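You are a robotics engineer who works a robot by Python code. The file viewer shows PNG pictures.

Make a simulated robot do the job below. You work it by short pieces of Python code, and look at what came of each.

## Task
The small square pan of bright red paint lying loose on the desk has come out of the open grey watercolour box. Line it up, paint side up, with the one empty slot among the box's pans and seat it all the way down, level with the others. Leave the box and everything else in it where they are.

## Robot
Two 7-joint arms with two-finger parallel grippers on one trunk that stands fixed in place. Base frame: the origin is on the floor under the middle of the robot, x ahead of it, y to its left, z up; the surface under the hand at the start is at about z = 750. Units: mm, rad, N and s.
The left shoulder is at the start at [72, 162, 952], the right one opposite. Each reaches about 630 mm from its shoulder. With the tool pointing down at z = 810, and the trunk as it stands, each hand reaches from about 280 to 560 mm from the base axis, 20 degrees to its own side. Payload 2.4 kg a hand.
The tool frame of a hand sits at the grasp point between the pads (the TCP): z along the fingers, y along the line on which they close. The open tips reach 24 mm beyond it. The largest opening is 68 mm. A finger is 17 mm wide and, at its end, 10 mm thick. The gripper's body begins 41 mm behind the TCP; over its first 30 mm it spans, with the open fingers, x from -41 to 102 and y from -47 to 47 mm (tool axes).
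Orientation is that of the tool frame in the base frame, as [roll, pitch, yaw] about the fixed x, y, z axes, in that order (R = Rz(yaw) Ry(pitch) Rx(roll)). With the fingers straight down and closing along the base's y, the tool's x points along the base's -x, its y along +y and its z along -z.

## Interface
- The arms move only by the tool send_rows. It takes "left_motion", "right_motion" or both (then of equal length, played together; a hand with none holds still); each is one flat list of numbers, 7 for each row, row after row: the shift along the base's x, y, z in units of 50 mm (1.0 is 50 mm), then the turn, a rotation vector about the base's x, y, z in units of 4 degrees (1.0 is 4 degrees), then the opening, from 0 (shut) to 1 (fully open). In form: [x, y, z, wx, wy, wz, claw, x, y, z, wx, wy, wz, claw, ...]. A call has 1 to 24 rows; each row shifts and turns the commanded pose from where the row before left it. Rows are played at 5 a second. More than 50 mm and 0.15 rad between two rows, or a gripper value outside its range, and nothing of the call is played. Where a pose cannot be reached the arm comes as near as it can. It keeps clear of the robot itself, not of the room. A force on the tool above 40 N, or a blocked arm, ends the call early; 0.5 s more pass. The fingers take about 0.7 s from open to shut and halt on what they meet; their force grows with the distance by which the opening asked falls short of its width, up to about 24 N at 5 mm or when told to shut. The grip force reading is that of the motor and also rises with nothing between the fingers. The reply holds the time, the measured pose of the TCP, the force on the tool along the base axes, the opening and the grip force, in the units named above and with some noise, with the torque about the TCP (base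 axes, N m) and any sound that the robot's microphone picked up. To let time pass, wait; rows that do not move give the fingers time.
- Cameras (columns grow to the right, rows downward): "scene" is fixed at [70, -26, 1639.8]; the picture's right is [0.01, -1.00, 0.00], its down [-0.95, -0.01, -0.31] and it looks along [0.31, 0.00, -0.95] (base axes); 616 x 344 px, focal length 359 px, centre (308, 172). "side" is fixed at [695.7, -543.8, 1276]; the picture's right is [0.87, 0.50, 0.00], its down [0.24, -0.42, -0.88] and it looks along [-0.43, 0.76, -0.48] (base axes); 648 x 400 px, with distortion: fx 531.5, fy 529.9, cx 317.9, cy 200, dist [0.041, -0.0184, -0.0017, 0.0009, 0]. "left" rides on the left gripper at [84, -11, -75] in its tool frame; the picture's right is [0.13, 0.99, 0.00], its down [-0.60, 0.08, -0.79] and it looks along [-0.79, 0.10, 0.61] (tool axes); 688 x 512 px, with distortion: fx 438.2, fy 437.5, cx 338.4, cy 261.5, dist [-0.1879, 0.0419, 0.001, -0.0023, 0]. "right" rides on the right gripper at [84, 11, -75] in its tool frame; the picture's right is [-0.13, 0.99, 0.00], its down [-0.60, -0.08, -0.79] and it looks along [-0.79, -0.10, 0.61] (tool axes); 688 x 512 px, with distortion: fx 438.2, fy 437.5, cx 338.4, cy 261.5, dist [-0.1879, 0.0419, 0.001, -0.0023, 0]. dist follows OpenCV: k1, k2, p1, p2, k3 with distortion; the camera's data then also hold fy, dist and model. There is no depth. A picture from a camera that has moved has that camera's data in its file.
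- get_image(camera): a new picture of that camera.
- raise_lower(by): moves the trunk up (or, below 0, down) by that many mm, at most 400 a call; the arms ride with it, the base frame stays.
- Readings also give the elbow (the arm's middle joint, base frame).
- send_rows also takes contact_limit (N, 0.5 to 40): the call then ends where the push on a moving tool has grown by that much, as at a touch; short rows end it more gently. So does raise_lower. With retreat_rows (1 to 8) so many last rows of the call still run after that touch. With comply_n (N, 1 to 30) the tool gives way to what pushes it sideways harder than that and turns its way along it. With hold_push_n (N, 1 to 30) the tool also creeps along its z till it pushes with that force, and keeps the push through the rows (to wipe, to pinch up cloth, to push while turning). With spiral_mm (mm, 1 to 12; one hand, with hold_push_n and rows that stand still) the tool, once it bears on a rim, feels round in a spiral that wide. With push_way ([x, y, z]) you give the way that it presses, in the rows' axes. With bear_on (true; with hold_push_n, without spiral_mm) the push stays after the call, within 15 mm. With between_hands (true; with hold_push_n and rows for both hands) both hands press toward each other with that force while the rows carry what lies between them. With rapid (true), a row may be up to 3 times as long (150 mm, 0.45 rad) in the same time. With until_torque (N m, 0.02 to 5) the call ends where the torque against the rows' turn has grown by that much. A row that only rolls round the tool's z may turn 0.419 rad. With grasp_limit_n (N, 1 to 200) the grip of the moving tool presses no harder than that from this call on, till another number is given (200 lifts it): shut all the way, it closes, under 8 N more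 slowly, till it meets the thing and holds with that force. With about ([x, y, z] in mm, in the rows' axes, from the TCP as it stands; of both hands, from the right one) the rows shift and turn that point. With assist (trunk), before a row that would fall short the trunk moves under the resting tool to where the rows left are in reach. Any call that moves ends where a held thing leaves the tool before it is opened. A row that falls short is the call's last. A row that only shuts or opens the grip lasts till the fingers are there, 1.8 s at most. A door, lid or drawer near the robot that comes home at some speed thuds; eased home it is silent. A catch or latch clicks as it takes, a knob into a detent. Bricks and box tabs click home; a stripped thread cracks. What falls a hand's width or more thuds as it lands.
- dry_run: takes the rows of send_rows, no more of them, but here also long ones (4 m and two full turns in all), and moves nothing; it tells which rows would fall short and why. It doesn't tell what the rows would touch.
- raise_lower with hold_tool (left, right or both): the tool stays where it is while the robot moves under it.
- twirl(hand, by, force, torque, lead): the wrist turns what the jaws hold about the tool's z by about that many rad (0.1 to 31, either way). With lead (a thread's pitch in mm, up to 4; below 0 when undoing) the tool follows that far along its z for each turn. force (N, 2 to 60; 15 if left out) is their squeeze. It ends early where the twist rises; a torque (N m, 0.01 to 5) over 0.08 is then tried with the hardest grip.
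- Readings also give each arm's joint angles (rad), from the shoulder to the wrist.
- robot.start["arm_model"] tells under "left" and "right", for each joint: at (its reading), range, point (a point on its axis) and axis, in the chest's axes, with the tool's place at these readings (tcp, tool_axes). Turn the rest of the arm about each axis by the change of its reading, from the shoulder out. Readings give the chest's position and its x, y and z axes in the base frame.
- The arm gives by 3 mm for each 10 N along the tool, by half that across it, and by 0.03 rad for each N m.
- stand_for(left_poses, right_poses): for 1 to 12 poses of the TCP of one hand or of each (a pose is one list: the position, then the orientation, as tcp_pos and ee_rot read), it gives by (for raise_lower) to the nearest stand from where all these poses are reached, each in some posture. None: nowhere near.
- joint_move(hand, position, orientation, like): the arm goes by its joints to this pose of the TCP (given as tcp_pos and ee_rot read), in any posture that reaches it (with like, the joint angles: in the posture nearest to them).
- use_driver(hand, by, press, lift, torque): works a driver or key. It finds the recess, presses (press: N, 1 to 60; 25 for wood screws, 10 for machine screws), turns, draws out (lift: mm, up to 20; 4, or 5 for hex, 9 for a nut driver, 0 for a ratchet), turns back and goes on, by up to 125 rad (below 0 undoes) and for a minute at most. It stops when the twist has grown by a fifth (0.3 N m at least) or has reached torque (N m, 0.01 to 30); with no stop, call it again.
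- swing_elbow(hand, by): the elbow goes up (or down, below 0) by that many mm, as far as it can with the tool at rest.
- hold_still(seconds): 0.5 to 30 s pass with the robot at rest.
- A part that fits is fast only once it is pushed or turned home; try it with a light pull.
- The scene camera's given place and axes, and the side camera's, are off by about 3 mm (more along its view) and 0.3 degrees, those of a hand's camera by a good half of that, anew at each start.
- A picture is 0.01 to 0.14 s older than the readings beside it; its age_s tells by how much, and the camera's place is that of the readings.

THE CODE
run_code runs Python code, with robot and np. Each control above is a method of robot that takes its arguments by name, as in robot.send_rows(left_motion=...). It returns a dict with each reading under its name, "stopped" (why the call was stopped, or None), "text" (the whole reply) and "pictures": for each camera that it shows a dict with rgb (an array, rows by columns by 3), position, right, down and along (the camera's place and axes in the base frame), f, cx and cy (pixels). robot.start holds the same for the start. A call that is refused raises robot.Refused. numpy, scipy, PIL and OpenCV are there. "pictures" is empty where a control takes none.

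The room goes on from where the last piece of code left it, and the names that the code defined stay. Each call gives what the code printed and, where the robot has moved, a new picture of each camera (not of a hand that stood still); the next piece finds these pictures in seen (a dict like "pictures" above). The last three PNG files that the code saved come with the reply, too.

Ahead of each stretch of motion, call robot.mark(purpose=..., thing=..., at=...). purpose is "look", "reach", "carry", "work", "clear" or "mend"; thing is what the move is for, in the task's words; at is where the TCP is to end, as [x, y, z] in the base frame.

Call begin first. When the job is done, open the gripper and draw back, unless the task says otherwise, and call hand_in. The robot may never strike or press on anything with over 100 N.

Request:
begin()

```text
The code runs in /workdir/runs/start0.
time_s: 0.0
left_tcp_pos: [401.8, 143.1, 1087.9]
left_ee_rot: [-3.142, -0.001, 3.141]
left_contact_force: [0.0, 0.0, -0.8]
left_wrist_torque: [-0.03, -0.01, -0.01]
left_gripper_width: 67.9
left_finger_force: 0.1
left_joint angles: [2.791, 0.257, -2.285, 0.812, -0.649, 2.005, -2.738]
left_elbow: [213.9, 204.4, 1142.8]
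right_tcp_pos: [404.7, -206.5, 1035.5]
right_ee_rot: [-3.141, 0.0, 3.14]
right_contact_force: [0.3, 0.4, -0.3]
right_wrist_torque: [0.0, -0.01, -0.03]
right_gripper_width: 68.2
right_finger_force: 0.2
right_joint angles: [2.604, 0.634, -1.876, 1.15, -1.047, 2.012, -2.608]
right_elbow: [220.4, -284.1, 1101.1]
trunk travel left (down, up): [-168.0, 681.0]
chest position: [57.4, -1.2, 956.0]
chest axes: [[0.9762, -0.0001, -0.2168], [0.0002, 1.0, 0.0005], [0.2168, -0.0006, 0.9762]]
at 0 s; pictures: scene, right, left, side
```

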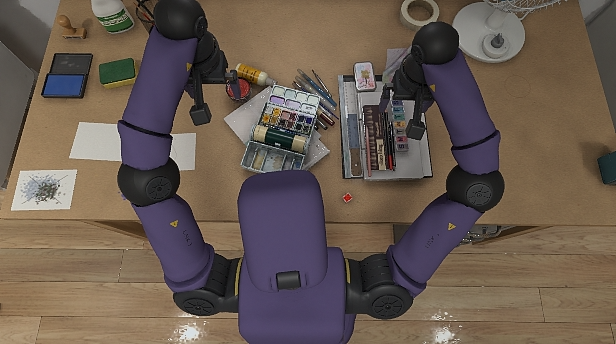

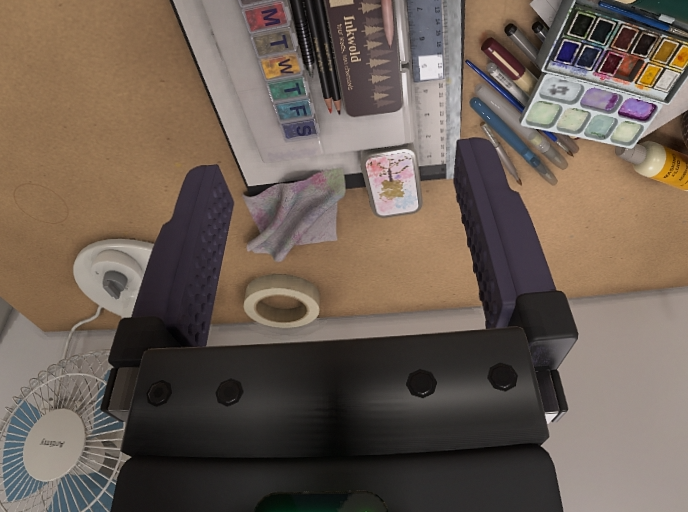

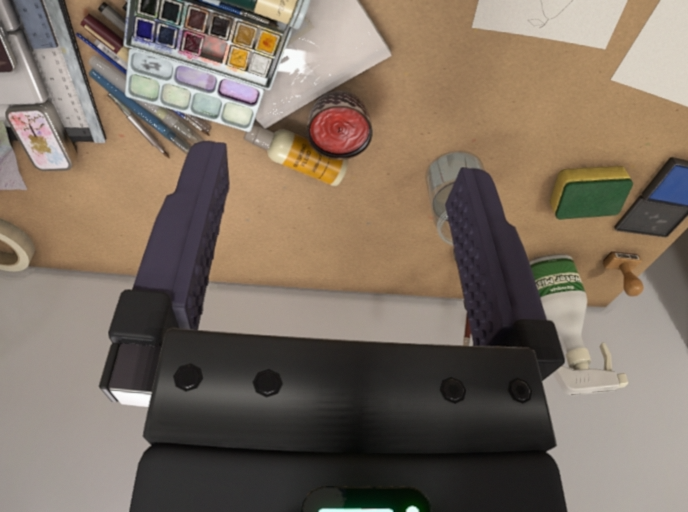

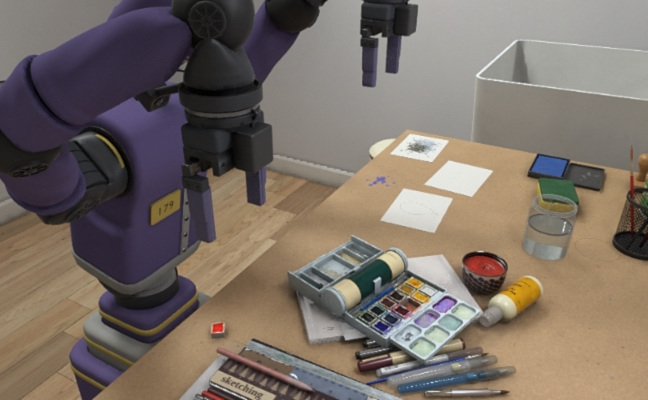

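```python
from PIL import Image
import cv2, os
print(os.getcwd())
S=robot.start
print(S.keys())
for k,v in S['pictures'].items():
    print(k,{a:b for a,b in v.items() if a!='rgb'})
def crop(p,box,sc,name):
    im=Image.fromarray(p['rgb']).crop(box)
    im=im.resize((int(im.width*sc),int(im.height*sc)),Image.LANCZOS); im.save(name); return im
P=S['pictures']
crop(P['scene'],(220,60,380,220),6,'a.png')
crop(P['side'],(190,220,510,400),4,'b.png')
crop(P['left'],(100,0,330,140),5,'c.png')
print(S['arm_model'])
```

```text
/workdir/runs/start0
dict_keys(['stopped', 'text', 'time_s', 'left_tcp_pos', 'left_ee_rot', 'left_contact_force', 'left_wrist_torque', 'left_gripper_width', 'left_finger_force', 'left_joint angles', 'left_elbow', 'right_tcp_pos', 'right_ee_rot', 'right_contact_force', 'right_wrist_torque', 'right_gripper_width', 'right_finger_force', 'right_joint angles', 'right_elbow', 'trunk travel left (down, up)', 'chest position', 'chest axes', 'pictures', 'arm_model'])
scene {'position': array([  70. ,  -26. , 1639.8]), 'right': array([ 0.013 , -0.9999,  0.    ]), 'down': array([-0.9494, -0.0124, -0.3139]), 'along': array([ 0.3139,  0.0041, -0.9495]), 'f': 359.0, 'cx': 308.0, 'cy': 172.0, 'age_s': 0.1}
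right {'position': array([ 320.4, -194.1, 1113.2]), 'right': array([ 0.1289,  0.9917, -0.0014]), 'down': array([ 0.6041, -0.0773,  0.7931]), 'along': array([ 0.7864, -0.1031, -0.609 ]), 'f': 438.2, 'cx': 338.4, 'cy': 261.5, 'fy': 437.5, 'dist': array([-0.1879,  0.0419,  0.001 , -0.0023,  0.    ]), 'model': 'radial', 'age_s': 0.04}
left {'position': array([ 316.1,  132.5, 1163.3]), 'right': array([-1.295e-01,  9.916e-01,  5.000e-04]), 'down': array([0.6034, 0.0784, 0.7936]), 'along': array([ 0.7869,  0.1031, -0.6085]), 'f': 438.2, 'cx': 338.4, 'cy': 261.5, 'fy': 437.5, 'dist': array([-0.1879,  0.0419,  0.001 , -0.0023,  0.    ]), 'model': 'radial', 'age_s': 0.035}
side {'position': array([ 695.7, -543.8, 1276. ]), 'right': array([0.8689, 0.4951, 0.    ]), 'down': array([ 0.2385, -0.4185, -0.8763]), 'along': array([-0.4338,  0.7614, -0.4817]), 'f': 531.5, 'cx': 317.9, 'cy': 200.0, 'fy': 529.9, 'dist': array([ 0.041 , -0.0184, -0.0017,  0.0009,  0.    ]), 'model': 'radial', 'age_s': 0.074}
{'left': {'at': [2.79008, 0.25709, -2.28429, 0.81123, -0.64909, 2.00626, -2.73877], 'range': [[-1.15192, 2.96706], [-0.40143, 2.56563], [-2.56563, 2.56563], [0.03491, 2.51327], [-2.86234, 2.86234], [-2.00713, 2.00713], [-3.00197, 3.00197]], 'point': [[14.4, 101.6, -0.6], [14.4, 162.8, -0.6], [37.9, 181.0, 64.7], [110.6, 204.5, 216.0], [155.4, 197.5, 276.2], [263.4, 144.2, 365.8], [275.6, 144.2, 312.2]], 'axis': [[-0.0001, -1.0, 0.0005], [-0.9409, 0.0003, 0.3388], [-0.3277, -0.2548, -0.9098], [0.6551, 0.6327, -0.4131], [-0.7193, 0.3548, -0.5972], [0.3821, 0.9201, 0.0865], [-0.2226, 0.0008, 0.9749]], 'slides': [False, False, False, False, False, False, False], 'tcp': [300.3, 144.1, 204.0], 'tool_axes': [[-0.9749, -0.0002, -0.2226], [-0.0001, 1.0, -0.0008], [0.2226, -0.0008, -0.9749]]}, 'right':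 {'at': [2.60421, 0.63373, -1.87658, 1.15017, -1.04755, 2.01202, -2.60787], 'range': [[-1.15192, 2.96706], [-0.40143, 2.56563], [-2.56563, 2.56563], [0.03491, 2.51327], [-2.86234, 2.86234], [-2.00713, 2.00713], [-3.00197, 3.00197]], 'point': [[14.3, -100.6, -0.5], [14.3, -161.7, -0.4], [43.6, -204.2, 49.4], [126.3, -283.2, 174.5], [177.2, -273.1, 229.2], [277.1, -204.0, 317.5], [289.2, -204.1, 263.9]], 'axis': [[-0.0001, -1.0, 0.0005], [0.8621, -0.0004, -0.5068], [0.4083, -0.5919, 0.695], [-0.7316, 0.2431, 0.6369], [0.665, 0.4598, 0.5885], [-0.4954, 0.8613, -0.1131], [0.2213, -0.0008, -0.9752]], 'slides': [False, False, False, False, False, False, False], 'tcp': [313.8, -204.2, 155.6], 'tool_axes': [[-0.9752, 0.0008, -0.2213], [0.0009, 1.0, -0.0006], [0.2213, -0.0008, -0.9752]]}}
at 0 s; pictures: a.png, b.png, c.png
```

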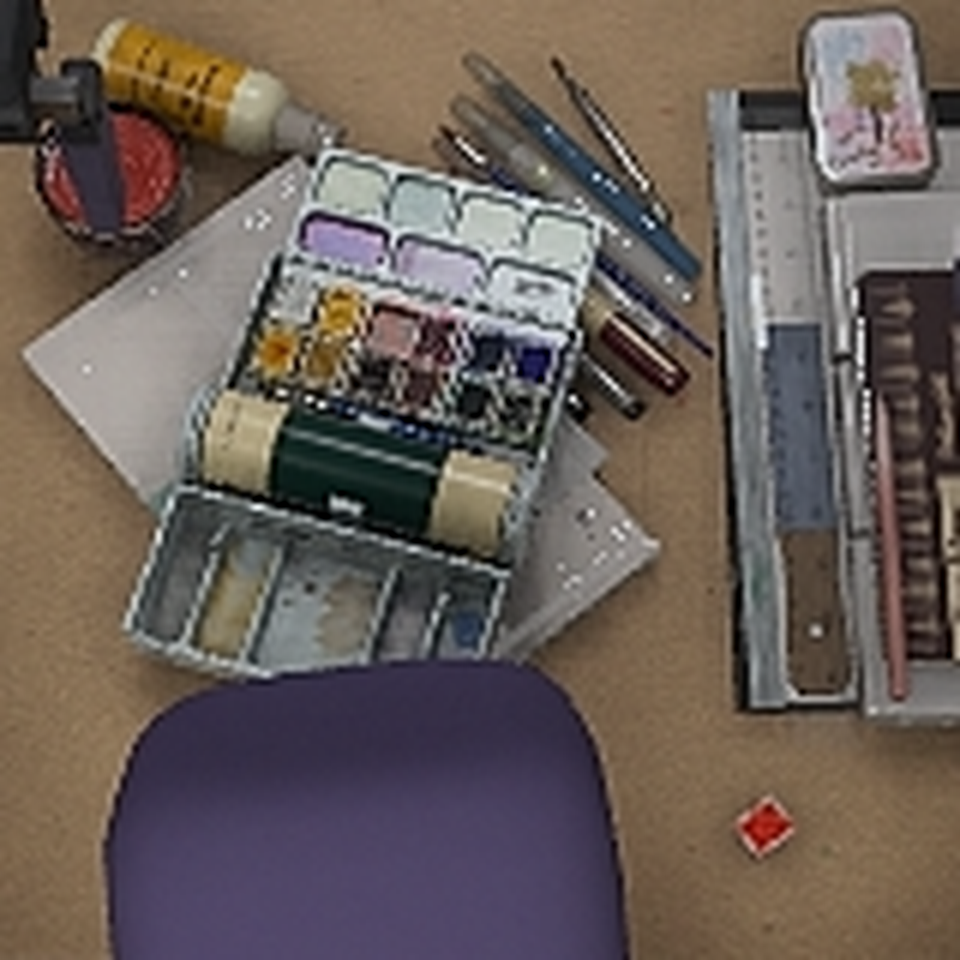

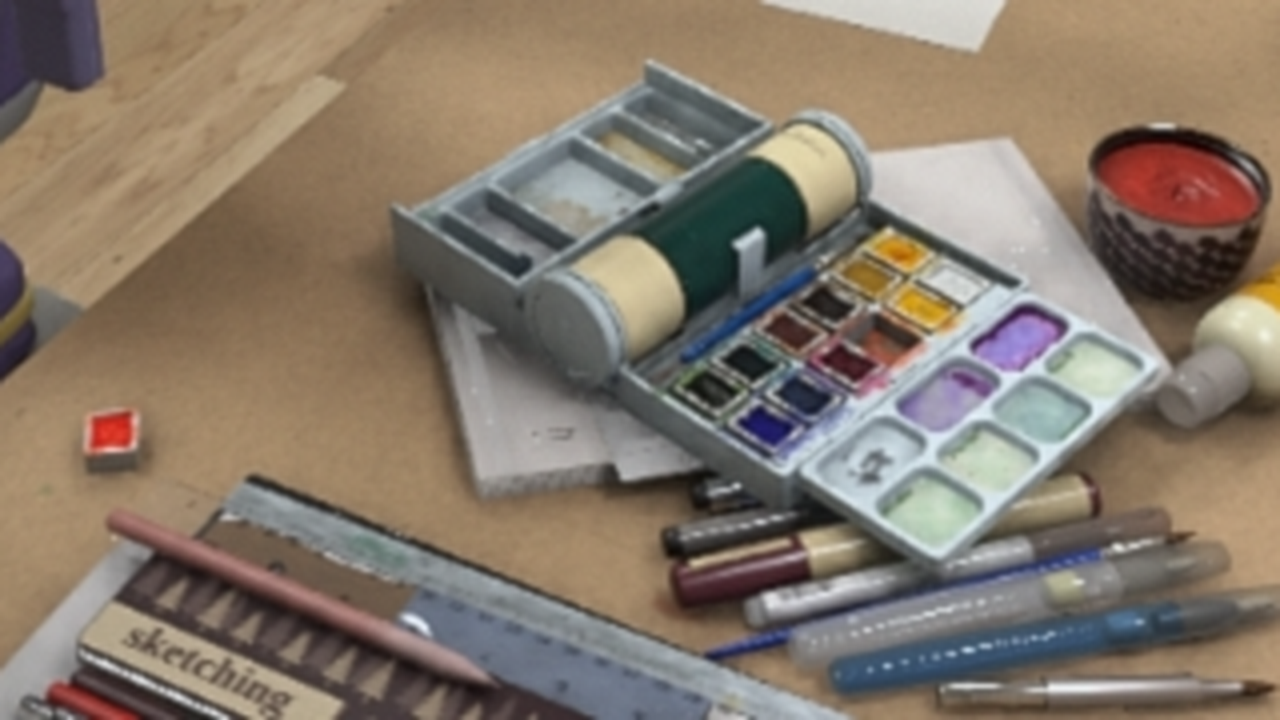

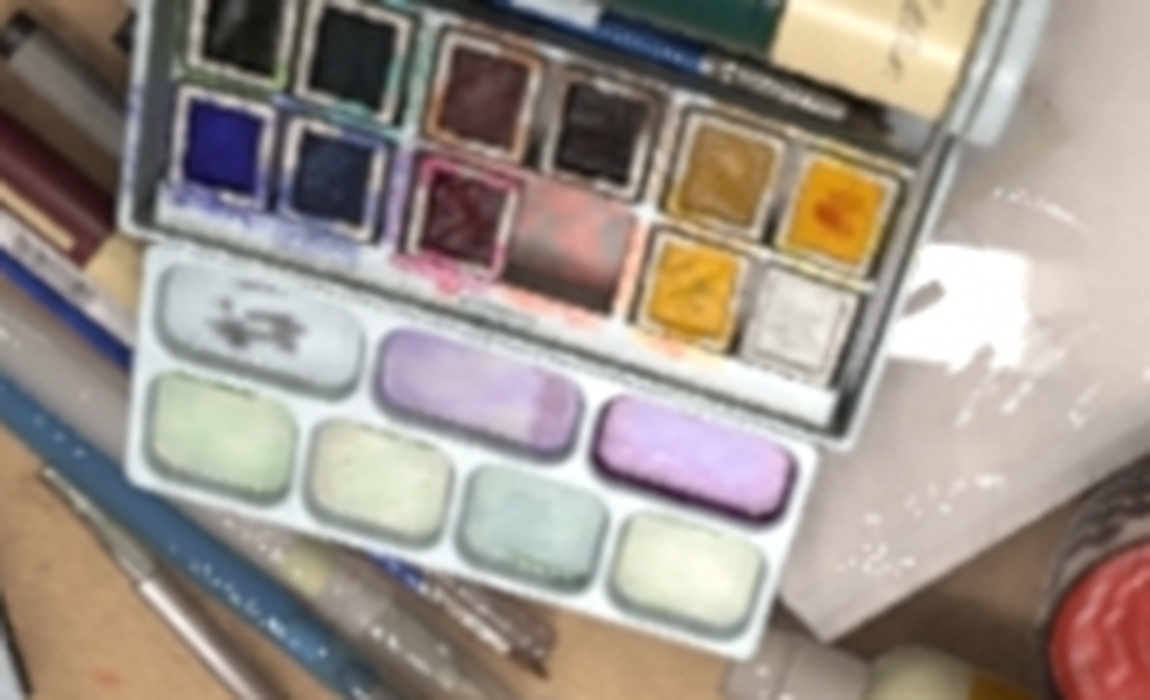

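```python
from scipy.spatial.transform import Rotation as Rot
def K(p): return np.array([[p['f'],0,p['cx']],[0,p.get('fy',p['f']),p['cy']],[0,0,1.]])
def D(p): return np.array(p.get('dist',np.zeros(5)),float)
def RC(p):
    M=np.array([p['right'],p['down'],p['along']],float)
    u,s,vt=np.linalg.svd(M); return u@vt
def ray(p,uv):
    n=cv2.undistortPointsIter(np.array([[uv]],float),K(p),D(p),None,None,(3,100,1e-9))[0,0]
    d=RC(p).T@np.array([n[0],n[1],1]); return np.array(p['position'],float),d/np.linalg.norm(d)
def onz(p,uv,z):
    o,d=ray(p,uv); return o+d*(z-o[2])/d[2]
def proj(p,X):
    X=np.atleast_2d(np.array(X,float)); Xc=(X-p['position'])@RC(p).T
    return cv2.projectPoints(Xc,np.zeros(3),np.zeros(3),K(p),D(p))[0][:,0]
def tri(obs):
    A=np.zeros((3,3));b=np.zeros(3)
    rs=[ray(p,uv) for p,uv in obs]
    for o,d in rs:
        M=np.eye(3)-np.outer(d,d);A+=M;b+=M@o
    X=np.linalg.solve(A,b)
    return X,[float(np.linalg.norm(np.cross(X-o,d))) for o,d in rs]
def crop(p,box,sc,name,pts=None,grid=0):
    x0,y0,x1,y1=box
    rgb=p['rgb'] if isinstance(p,dict) else p
    im=cv2.resize(np.ascontiguousarray(rgb[y0:y1,x0:x1]),None,fx=sc,fy=sc,interpolation=cv2.INTER_CUBIC)
    if pts is not None:
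        for u,v in pts:
            cv2.circle(im,(int((u-x0+.5)*sc),int((v-y0+.5)*sc)),3,(0,255,0),-1)
    if grid:
        for u in range((x0//grid+1)*grid,x1,grid):
            X=int((u-x0+.5)*sc);cv2.line(im,(X,0),(X,10),(0,255,255),1);cv2.putText(im,str(u),(X-12,24),0,0.4,(0,255,255),1)
        for v in range((y0//grid+1)*grid,y1,grid):
            Y=int((v-y0+.5)*sc);cv2.line(im,(0,Y),(10,Y),(0,255,255),1);cv2.putText(im,str(v),(12,Y+4),0,0.4,(0,255,255),1)
    Image.fromarray(im).save(name)
crop(P['right'],(530,0,688,130),7,'a.png',grid=10)
crop(P['side'],(345,265,445,345),11,'b.png',grid=10)
crop(P['side'],(200,310,236,346),20,'c.png',grid=5)
```

```text
at 0 s; pictures: a.png, b.png, c.png
```

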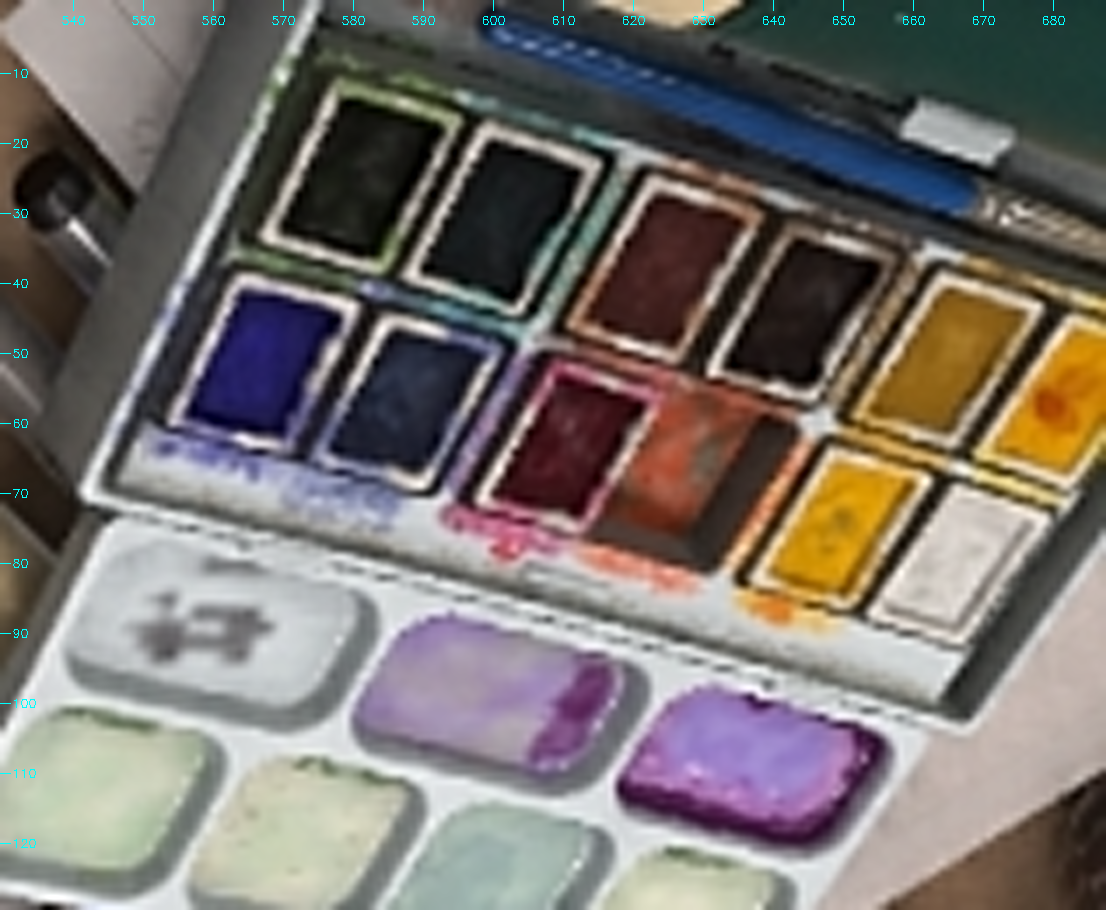

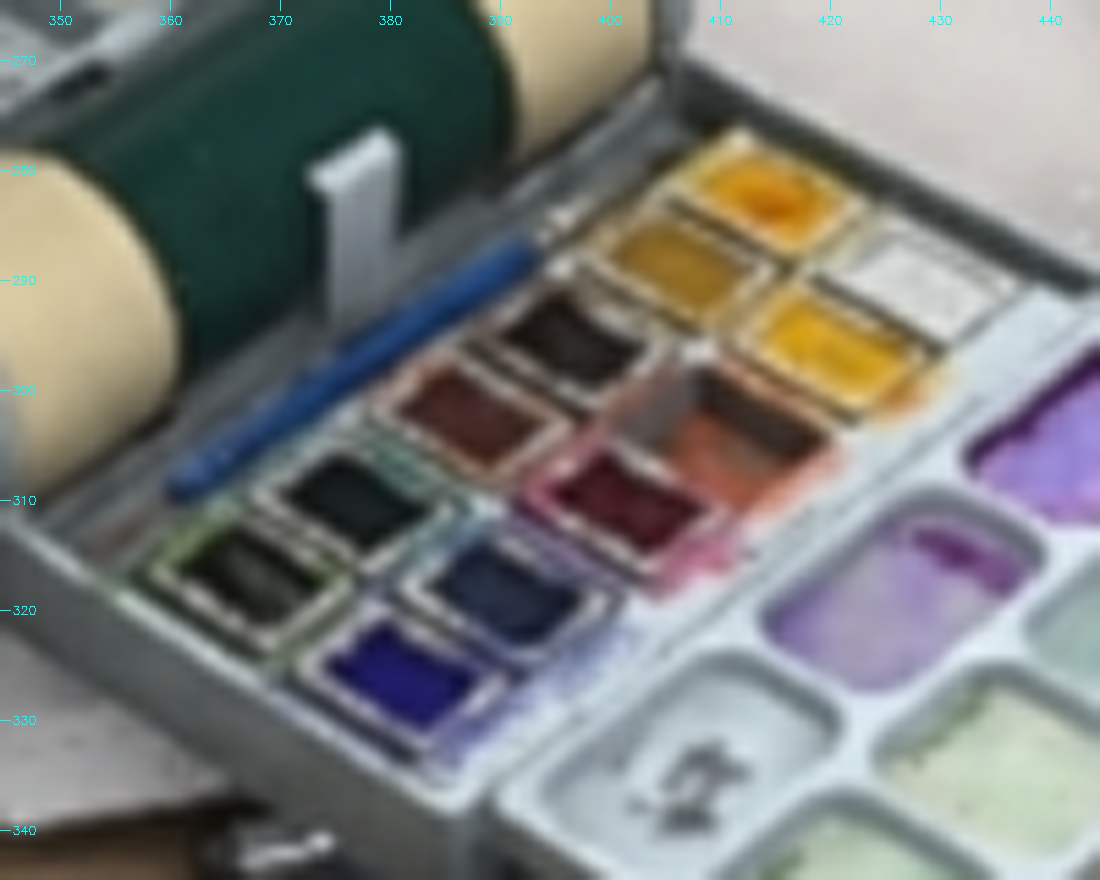

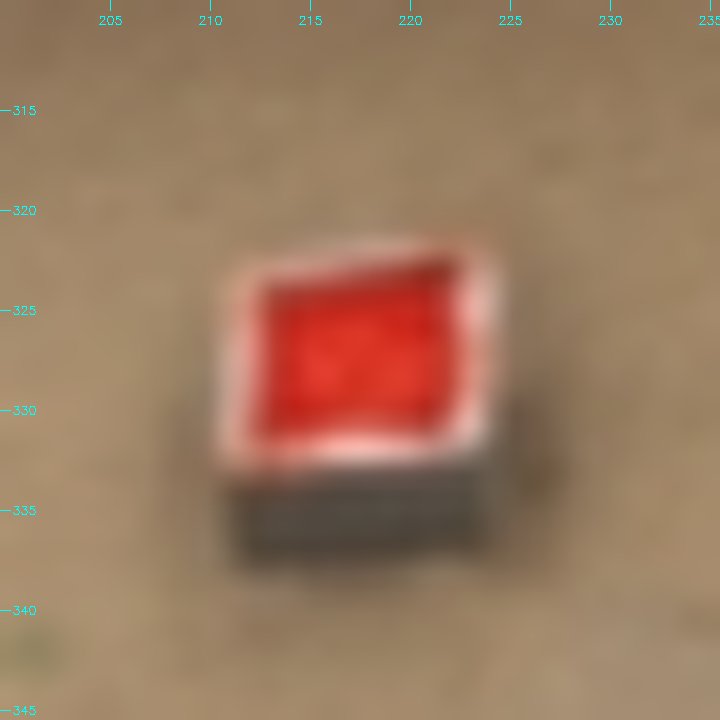

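```python
def un(box0,sc,xy): return (box0[0]+xy[0]/sc-.5,box0[1]+xy[1]/sc-.5)
names=['green','dkgreen','brown','black','ochre','blue','indigo','crimson','yellow','white']
r=[(360,178),(503,220),(665,268),(803,312),(948,358),(265,362),(408,402),(570,445),(843,525),(960,562)]
s=[(252,578),(358,500),(472,416),(572,343),(680,264),(402,678),(508,593),(625,505),(832,352),(916,283)]
l=[(240,25),(355,58),(487,92),(603,132),(728,168),(223,145),(335,180),(467,218),(692,292),(802,323)]
C={}
for n,a,b,c in zip(names,r,s,l):
    ob=[(P['right'],un((530,0),7,a)),(P['side'],un((345,265),11,b)),(P['left'],un((100,0),5,c))]
    X,e=tri(ob); X2,e2=tri([ob[0],ob[2]]); C[n]=X
    print(n,X.round(1),np.round(e,1),X2.round(1),np.round(e2,1))
X,e=tri([(P['scene'],un((220,60),6,(765,827))),(P['side'],un((200,310),20,(355,355)))]);print(X,e)
for c in [(240,275),(485,245),(475,445),(232,465)]:
    print(onz(P['side'],un((200,310),20,c),X[2]).round(1))
crop(P['scene'],(335,186,360,211),28,'a.png',grid=5)
for nm,cs in dict(green=[(337,85),(462,118),(378,268),(257,235)],blue=[(233,277),(360,305),(283,445),(170,418)],crimson=[(550,362),(665,385),(590,525),(478,495)],yellow=[(835,447),(930,475),(848,605),(752,580)]).items():
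    q=np.array([onz(P['right'],un((530,0),7,c),C[nm][2]) for c in cs]); print(nm,q.round(1).tolist(),np.linalg.norm(q-np.roll(q,1,0),axis=1).round(1))
```

```text
green [472.5 -15.5 774.9] [1.7 1.9 0.8] [472.9 -16.2 772.4] [0.3 0.3]
dkgreen [478.    4.6 774.6] [2.1 2.2 0.9] [478.7   3.9 771.5] [0.3 0.3]
brown [483.9  27.9 774. ] [2.  2.2 1.3] [484.5  27.3 771.1] [0.7 0.7]
black [489.7  48.6 774.1] [1.9 2.1 1. ] [490.5  48.2 771.2] [0.5 0.5]
ochre [495.6  71.3 774. ] [1.9 2.4 1.6] [496.1  70.9 771.3] [0.9 0.9]
blue [496.1 -22.3 774.3] [1.7 1.9 1. ] [496.6 -23.  771.8] [0.4 0.4]
indigo [501.7  -2.  774.5] [2.  2.  0.8] [502.7  -2.6 771.4] [0.3 0.3]
crimson [508.2  22.  773.9] [1.9 1.8 0.8] [509.3  21.7 770.8] [0.2 0.2]
yellow [520.1  64.5 774.1] [1.5 1.9 0.6] [520.4  64.1 772.2] [0. 0.]
white [525.2  84.8 773.6] [1.6 1.6 0.9] [526.1  84.8 771. ] [0.5 0.5]
[ 294.0202447  -121.60440533  761.87190944] [0.48997725413622617, 0.489977254136235]
[ 281.5 -119.6  761.9]
[ 294.5 -108.6  761.9]
[ 306.7 -125.   761.9]
[ 293.4 -134.8  761.9]
green [[460.8, -22.8, 774.9], [464.8, -6.4, 774.9], [483.5, -12.6, 774.9], [479.1, -28.9, 774.9]] [19.3 16.8 19.7 16.8]
blue [[484.7, -30.6, 774.3], [488.5, -13.5, 774.3], [507.1, -19.4, 774.3], [503.1, -35.0, 774.3]] [18.9 17.4 19.5 16.1]
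crimson [[496.5, 13.8, 773.9], [499.6, 30.5, 773.9], [519.3, 25.9, 773.9], [514.8, 8.9, 773.9]] [19.  17.  20.2 17.6]
yellow [[508.1, 57.4, 774.1], [512.1, 72.8, 774.1], [531.4, 67.9, 774.1], [527.5, 52.0, 774.1]] [20.1 15.9 19.9 16.3]
at 0 s; pictures: a.png
```

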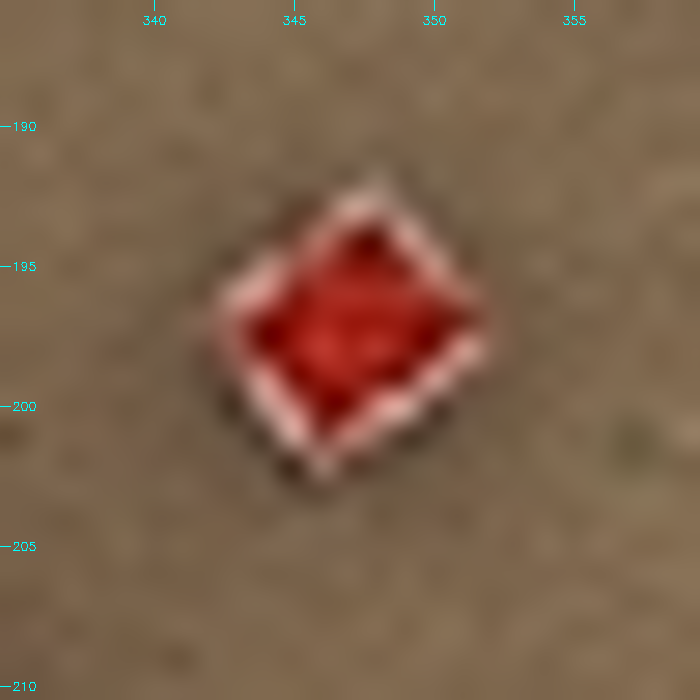

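```python
q=np.array([onz(P['scene'],un((335,186),28,c),761) for c in [(372,178),(492,330),(320,475),(208,315)]]);print(q.round(1),np.linalg.norm(q-np.roll(q,1,0),axis=1).round(1))
for i in range(4):
    d=q[(i+1)%4]-q[i];print(np.degrees(np.arctan2(d[1],d[0])))
def rpy(deg): return [np.pi,0,float((np.pi+np.radians(deg)+np.pi)%(2*np.pi)-np.pi)]
for h in ['left','right']:
  for a0,a1 in [(-51,-15),(39,75)]:
    poses=[[294,-122,779]+rpy(a0),[294,-122,850]+rpy(a0),[515,42,790]+rpy(a1),[515,42,840]+rpy(a1)]
    try:
        r=robot.stand_for(**{h+'_poses':poses}); print(h,a0,r['text'])
    except Exception as e: print(h,a0,e)
```

```text
[[ 308.9 -123.6  761. ]
 [ 294.9 -134.1  761. ]
 [ 281.3 -118.4  761. ]
 [ 295.9 -108.6  761. ]] [19.9 17.5 20.8 17.6]
-143.18046274870753
130.7641505225382
33.7745214042349
-49.262718103644495
left -51 by: None
left 39 by: None
right -51 by: None
right 39 by: None
at 0 s; pictures: scene, side
```

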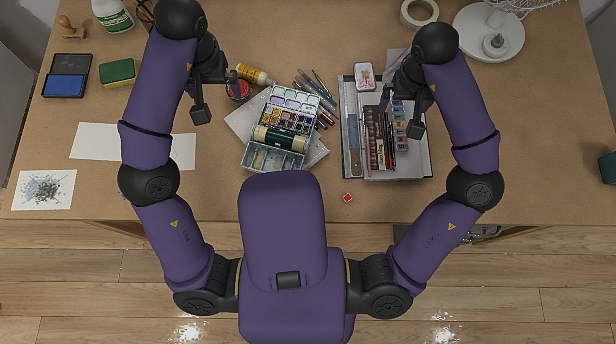

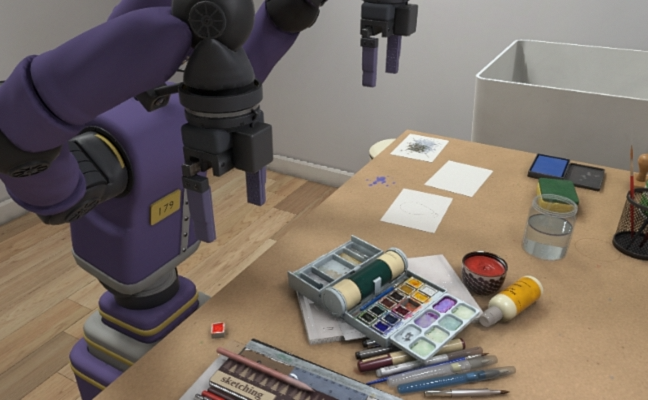

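```python
for h in ['left','right']:
  for a0,a1 in [(-51,-15),(39,75),(129,165),(-141,-105)]:
    for nm,poses in [('pick',[[294,-122,779]+rpy(a0)]),('place',[[515,42,790]+rpy(a1)]),('placeup',[[515,42,820]+rpy(a1)])]:
      try:
        r=robot.stand_for(**{h+'_poses':poses}); print(h,a0,nm,r['text'])
      except Exception as e: print(h,a0,e)
```

```text
left -51 pick by: 0.0
left -51 place by: None
left -51 placeup by: None
left 39 pick by: 0.0
left 39 place by: None
left 39 placeup by: None
left 129 pick by: 0.0
left 129 place by: None
left 129 placeup by: None
left -141 pick by: 0.0
left -141 place by: None
left -141 placeup by: None
right -51 pick by: 0.0
right -51 place by: None
right -51 placeup by: None
right 39 pick by: 0.0
right 39 place by: None
right 39 placeup by: None
right 129 pick by: 0.0
right 129 place by: None
right 129 placeup by: None
right -141 pick by: 0.0
right -141 place by: None
right -141 placeup by: None
at 0 s; pictures: scene, side
```

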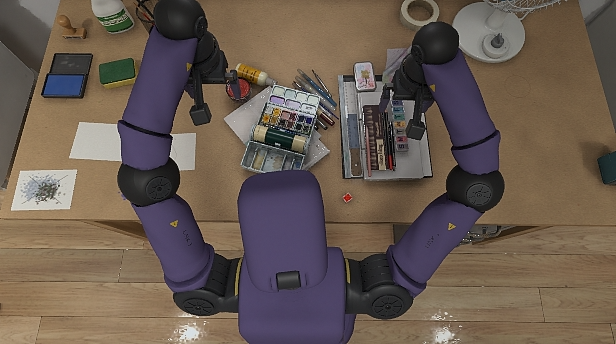

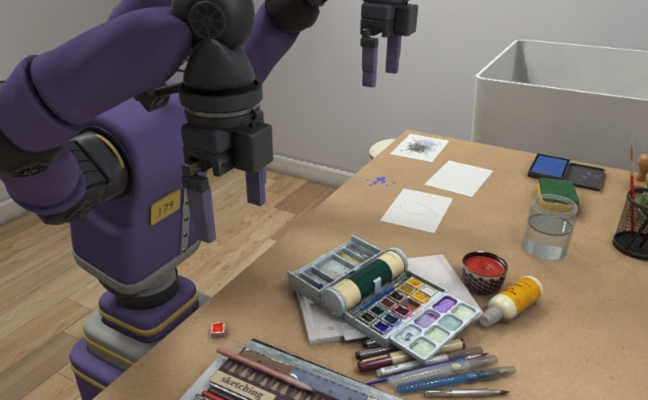

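```python
R0=np.diag([-1.,1,-1])
def RT(yaw,tilt=0,roll=0):
    # tilt>0: fingers point forward (away from the robot), about the closing axis
    return Rot.from_euler('z',yaw,degrees=True).as_matrix()@Rot.from_euler('x',roll,degrees=True).as_matrix()@Rot.from_euler('y',-tilt,degrees=True).as_matrix()@R0
def eul(R): return Rot.from_matrix(R).as_euler('xyz').tolist()
def Rof(e): return Rot.from_euler('xyz',e).as_matrix()
print(RT(0,15)[:,2])
def row(p0,Ra,p1,Rb,g):
    return list((np.array(p1)-np.array(p0))/50)+list(Rot.from_matrix(Rb@Ra.T).as_rotvec()/np.radians(4))+[g]
for h in ['left','right']:
  for t in [0,5,10,15,20,25,30]:
    out=[]
    for z in [790,830]:
        r=robot.stand_for(**{h+'_poses':[[515,42,z]+eul(RT(-15,t)),[294,-122,779]+eul(RT(-51,t))]}); out.append(r['text'])
    print(h,t,out)
p0=np.array(S['left_tcp_pos']);Ra=Rof(S['left_ee_rot'])
r=robot.dry_run(left_motion=row(p0,Ra,[515,42,790],RT(-15),1));print(r['text'])
```

```text
[ 0.25881905  0.         -0.96592583]
left 0 ['by: None', 'by: None']
left 5 ['by: -100.0', 'by: None']
left 10 ['by: -100.0', 'by: 0.0']
left 15 ['by: -100.0', 'by: 0.0']
left 20 ['by: -100.0', 'by: 0.0']
left 25 ['by: -100.0', 'by: 0.0']
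left 30 ['by: -100.0', 'by: 0.0']
right 0 ['by: None', 'by: None']
right 5 ['by: None', 'by: None']
right 10 ['by: None', 'by: None']
right 15 ['by: None', 'by: None']
right 20 ['by: -100.0', 'by: None']
right 25 ['by: -100.0', 'by: 0.0']
right 30 ['by: 0.0', 'by: 0.0']
every row is in reach
at 0 s; pictures: scene, side
```

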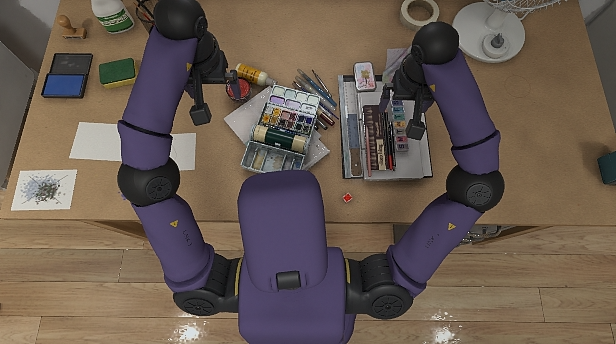

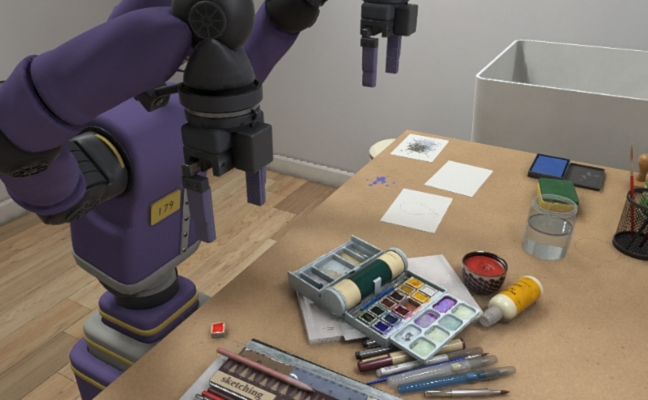

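```python
def dry(h,ways,st=None):
    st=st or S
    p=np.array(st[h+'_tcp_pos']);R=Rof(st[h+'_ee_rot']);rows=[]
    for q,Q in ways:
        rows+=row(p,R,q,Q,.5);p=np.array(q);R=Q
    return robot.dry_run(**{h+'_motion':rows})['text']
for t in [0,5,10,15]:
  for dx in [0,8,20]:
    w=[([294,-122,850],RT(-51,t)),([294,-122,777],RT(-51,t)),([294,-122,850],RT(-51,t)),([480,20,850],RT(-15,t)),([515+dx,42,825],RT(-15,t)),([515+dx,42,790],RT(-15,t))]
    print(t,dx,dry('left',w))
```

```text
0 0 every row is in reach
0 8 left hand would fall short: row 5 (row 5: joint 7 at its end (1 is at the shoulder); short by 6.0 mm and 0.0 rad; another posture of the arm reaches the last pose; with assist the robot looks for a place from which the rows are in reach)
0 20 left hand would fall short: row 5, 6 (row 5: joint 7 at its end (1 is at the shoulder); short by 22.0 mm and 0.0 rad; no clear posture reaches the last pose from here; it does with the tool turned by [0.262, -0.454, 0.0] rad about the base axes; with assist the robot looks for a place from which the rows are in reach)
5 0 every row is in reach
5 8 every row is in reach
5 20 every row is in reach
10 0 every row is in reach
10 8 every row is in reach
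10 20 every row is in reach
15 0 every row is in reach
15 8 every row is in reach
15 20 every row is in reach
at 0 s; pictures: scene, side
```

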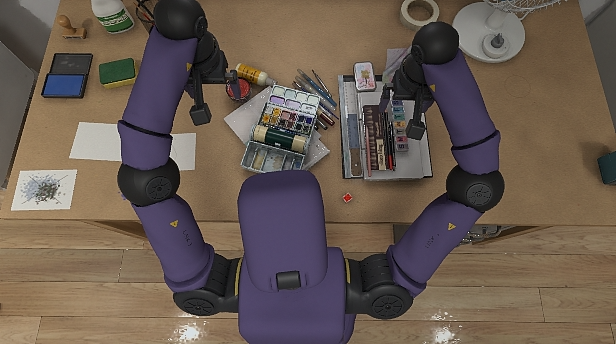

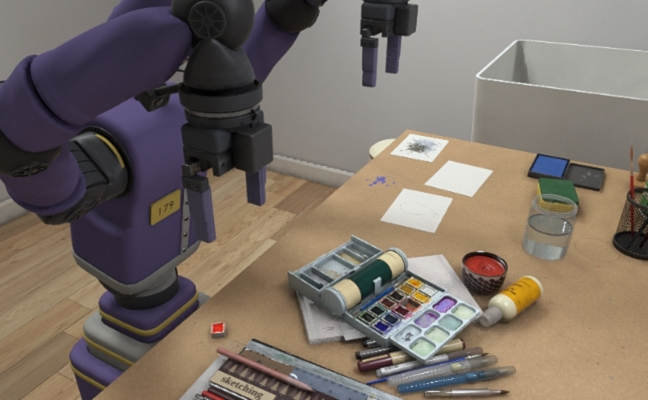

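```python
cur=dict(p=np.array(S['left_tcp_pos'],float),R=Rof(S['left_ee_rot']),g=1.0)
def mkrows(p1,R1,g1,n,ease=True,via=None):
    p0,Ra,g0=cur['p'],cur['R'],cur['g']; p1=np.array(p1,float)
    rv=Rot.from_matrix(R1@Ra.T).as_rotvec(); rows=[];pp=p0;sp=0
    for i in range(1,n+1):
        t=i/n; s=(0.5*t+0.5*(3*t*t-2*t**3)) if ease else t
        p=p0+(p1-p0)*s if via is None else (1-s)**2*p0+2*s*(1-s)*np.array(via)+s*s*p1
        rows+=list((p-pp)/50)+list(rv*(s-sp)/np.radians(4))+[float(g0+(g1-g0)*s)]
        pp=p;sp=s
    return [float(x) for x in rows]
def go(p1,R1=None,g1=None,n=6,via=None,ease=True,**kw):
    global last
    R1=cur['R'] if R1 is None else R1; g1=cur['g'] if g1 is None else g1
    rows=mkrows(p1,R1,g1,n,ease,via)
    last=robot.send_rows(left_motion=rows,**kw)
    cur.update(p=np.array(p1,float),R=R1,g=g1)
    show(last); return last
def show(r):
    print('stopped',r['stopped'],'t',r['time_s'],'pos',r['left_tcp_pos'],'rot err deg',np.degrees(Rot.from_matrix(Rof(r['left_ee_rot'])@cur['R'].T).as_rotvec()).round(2),'F',r['left_contact_force'],'T',r['left_wrist_torque'],'w',r['left_gripper_width'],'ff',r['left_finger_force'])
TILT=5
tgt=[293,-121,825];Rg=RT(-52,TILT)
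rows=mkrows(tgt,Rg,.5,13,via=[330,-40,900])
d=robot.dry_run(left_motion=rows);print(d['text'])
if 'every row' in d['text']:
    robot.mark(purpose='reach',thing='red paint pan',at=tgt)
    r1=go(tgt,Rg,.5,13,via=[330,-40,900]);print(r1['text'])
```

```text
every row is in reach
stopped None t 3.6 pos [290.7, -120.1, 821.7] rot err deg [-0.12  0.09  0.16] F [0.6, 0.2, 0.3] T [-0.02, 0.01, 0.0] w 33.9 ff 0.1
time_s: 3.6
left_tcp_pos: [290.7, -120.1, 821.7]
left_ee_rot: [-3.139, 0.088, 2.237]
left_contact_force: [0.6, 0.2, 0.3]
left_wrist_torque: [-0.02, 0.01, 0.0]
left_gripper_width: 33.9
left_finger_force: 0.1
left_joint angles: [2.37, -0.157, -1.906, 1.724, -1.073, 1.052, -2.367]
left_elbow: [269.7, 101.4, 1072.7]
right_tcp_pos: [405.0, -206.9, 1035.5]
right_ee_rot: [3.14, 0.0, 3.14]
right_contact_force: [-0.2, -0.3, 0.6]
right_wrist_torque: [0.0, -0.01, 0.0]
right_gripper_width: 68.2
right_finger_force: 0.1
right_joint angles: [2.601, 0.63, -1.876, 1.148, -1.047, 2.011, -2.608]
right_elbow: [219.3, -285.3, 1099.0]
left joints allow a turn about the tool's z of: [0.698, -1.92]
trunk travel left (down, up): [-168.0, 681.0]
chest position: [58.0, -1.0, 955.5]
chest axes: [[0.9764, 0.0004, -0.216], [0.0, 1.0, 0.0019], [0.216, -0.0018, 0.9764]]
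at 4 s; pictures: scene, left, side
```

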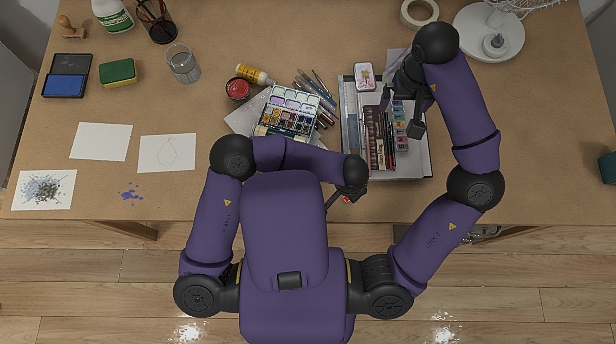

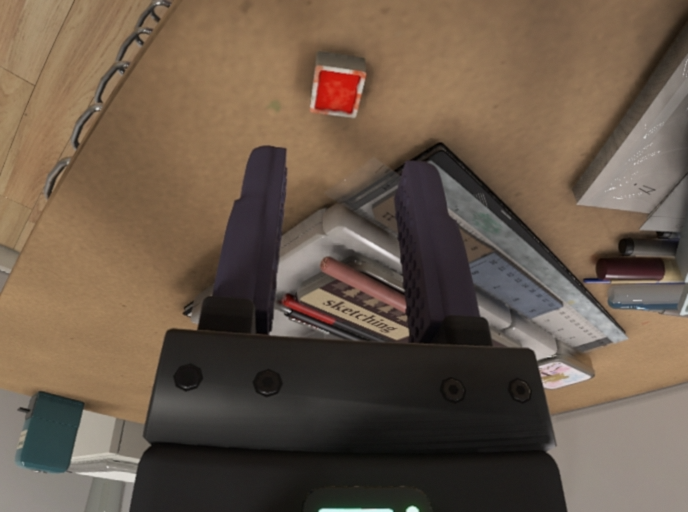

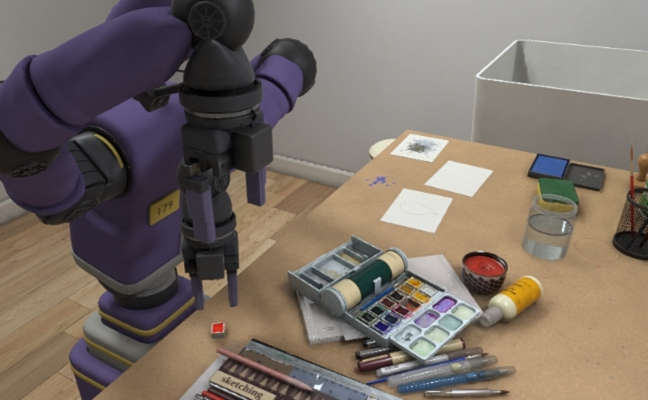

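```python
def snap(cam,n=1):
    rs=[robot.get_image(camera=cam) for _ in range(n)]
    ps=[r['pictures'][cam] for r in rs]
    p=dict(ps[-1]); p['rgb']=np.clip(np.mean([q['rgb'].astype(float) for q in ps],0)+.5,0,255).astype(np.uint8)
    for k in ['position','right','down','along']: p[k]=np.mean([q[k] for q in ps],0)
    p['r']=rs[-1]
    return p
L1=snap('left',4);S1=snap('side',4)
print(L1['r']['text']); print({k:v for k,v in L1.items() if k not in('rgb','r')})
crop(L1,(298,40,378,130),11,'a.png',grid=10)
crop(L1,(220,130,480,260),4,'b.png',grid=10)
crop(S1,(180,260,260,350),11,'c.png',grid=10)
```

```text
taken
{'position': array([225.2, -55.3, 892. ]), 'right': array([ 0.6997,  0.7142, -0.0152]), 'down': array([ 0.3914, -0.3656,  0.8445]), 'along': array([ 0.5976, -0.5969, -0.5353]), 'f': 438.2, 'cx': 338.4, 'cy': 261.5, 'fy': 437.5, 'dist': array([-0.1879,  0.0419,  0.001 , -0.0023,  0.    ]), 'model': 'radial', 'age_s': 0.033}
at 4 s; pictures: a.png, b.png, c.png
```

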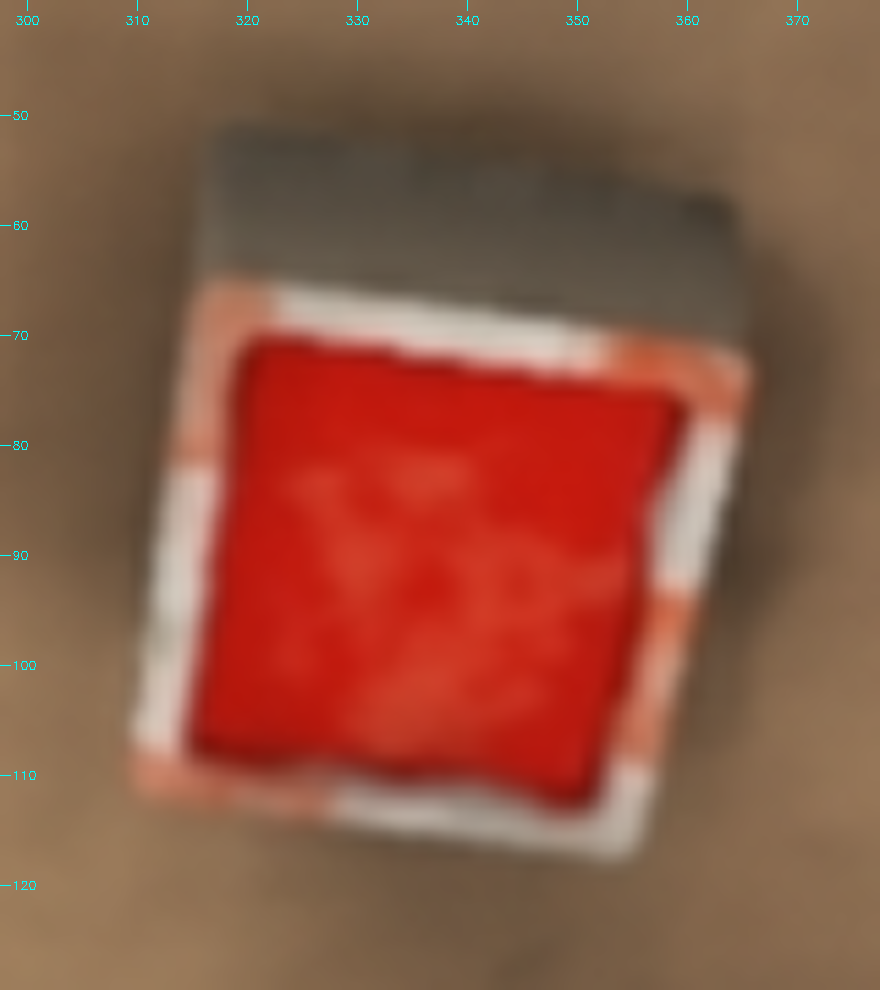

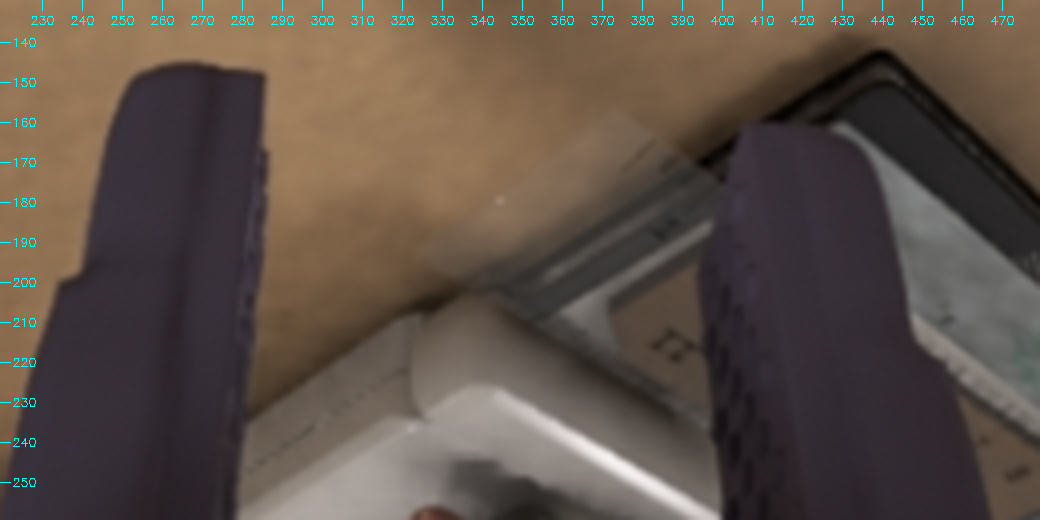

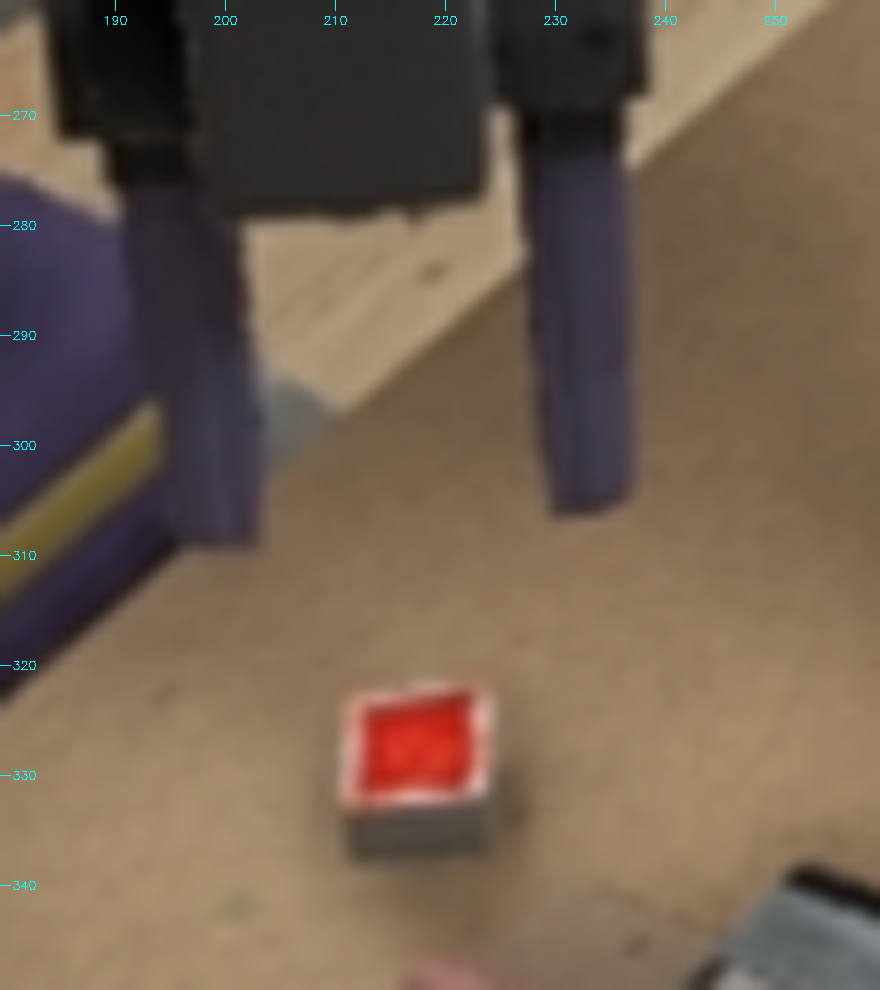

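```python
top=[un((298,40),11,c) for c in [(203,275),(757,343),(638,866),(126,797)]]
bot=[un((298,40),11,c) for c in [(212,122),(742,195)]]
for z in [757,759,761,763]:
    q=np.array([onz(L1,c,z) for c in top]);print(z,q.mean(0).round(1),np.linalg.norm(q-np.roll(q,1,0),axis=1).round(2),[round(float(np.degrees(np.arctan2(*(q[(i+1)%4]-q[i])[1::-1]))),1) for i in range(4)])
    for h in [8,9,10,11]:
        b=np.array([onz(L1,c,z-h) for c in bot]); print('   h',h,(b-q[:2]).round(1).tolist())
st=[un((200,310),20,c) for c in [(232,265),(497,238),(488,458),(222,478)]]
# left picture: near-left(robot's right), near-right, far-right, far-left
for a,b in zip(top,st): print(tri([(L1,a),(P['side'],b)]))
pt=np.array(r1['left_tcp_pos']);Rt=Rof(r1['left_ee_rot'])
def totool(X): return Rt.T@(X-pt)
print('cam in tool',totool(L1['position']))
for uv,y in [((285.5,147.5),-17),((405,160.5),17)]:
    o,d=ray(L1,uv);o=totool(o);d=Rt.T@d
    for z in [22,24,26]: print(uv,(o+d*(z-o[2])/d[2]).round(2))
tips=np.array([pt+Rt@np.array([x,y,24]) for y in [-17,-27,17,27] for x in [-8.5,8.5]])
print(proj(S1,tips).round(1))
```

```text
757 [ 293.1 -125.6  757. ] [21.15 17.62 21.65 17.99] [38.2, -52.9, -143.5, 126.1]
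   h 8 [[-0.5, 0.4, -8.0], [-0.5, 0.1, -8.0]]
   h 9 [[-0.2, -0.0, -9.0], [-0.1, -0.3, -9.0]]
   h 10 [[0.2, -0.5, -10.0], [0.4, -0.7, -10.0]]
   h 11 [[0.6, -1.0, -11.0], [0.9, -1.0, -11.0]]
759 [ 292.1 -124.5  759. ] [20.83 17.36 21.33 17.73] [38.2, -52.9, -143.5, 126.1]
   h 8 [[-0.5, 0.4, -8.0], [-0.5, 0.1, -8.0]]
   h 9 [[-0.1, -0.1, -9.0], [0.0, -0.3, -9.0]]
   h 10 [[0.3, -0.5, -10.0], [0.5, -0.7, -10.0]]
   h 11 [[0.6, -1.0, -11.0], [1.0, -1.1, -11.0]]
761 [ 291.1 -123.5  761. ] [20.52 17.09 21.01 17.46] [38.2, -52.9, -143.5, 126.1]
   h 8 [[-0.4, 0.3, -8.0], [-0.4, 0.0, -8.0]]
   h 9 [[-0.1, -0.1, -9.0], [0.1, -0.4, -9.0]]
   h 10 [[0.3, -0.6, -10.0], [0.5, -0.8, -10.0]]
   h 11 [[0.7, -1.1, -11.0], [1.0, -1.1, -11.0]]
763 [ 290.1 -122.5  763. ] [20.21 16.83 20.69 17.19] [38.2, -52.9, -143.5, 126.1]
   h 8 [[-0.4, 0.3, -8.0], [-0.3, -0.0, -8.0]]
   h 9 [[-0.0, -0.2, -9.0], [0.1, -0.4, -9.0]]
   h 10 [[0.4, -0.7, -10.0], [0.6, -0.8, -10.0]]
   h 11 [[0.7, -1.1, -11.0], [1.1, -1.2, -11.0]]
(array([ 278.96013513, -119.41490847,  761.35652093]), [1.2251439556492965, 1.2251439556493793])
(array([ 292.98039796, -108.49992985,  761.14885977]), [1.9139587678537688, 1.9139587678538694])
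(array([ 305.98538897, -125.7187143 ,  760.44062498]), [1.779525561377486, 1.7795255613774512])
(array([ 291.53392545, -136.13893737,  760.72002606]), [1.508499103900086, 1.5084991039000326])
cam in tool [ 84.89124461 -11.64993326 -78.03291385]
(285.5, 147.5) [  5.93 -16.55  22.  ]
(285.5, 147.5) [  4.35 -16.65  24.  ]
(285.5, 147.5) [  2.77 -16.74  26.  ]
(405, 160.5) [ 5.83 18.24 22.  ]
(405, 160.5) [ 4.25 18.84 24.  ]
(405, 160.5) [ 2.67 19.44 26.  ]
[[200.9 311.6]
 [201.6 304.3]
 [193.3 312.3]
 [194.1 305. ]
 [226.5 309.1]
 [226.6 302. ]
 [234.  308.4]
 [234.  301.3]]
at 4 s; pictures: none, as the robot has not moved
```

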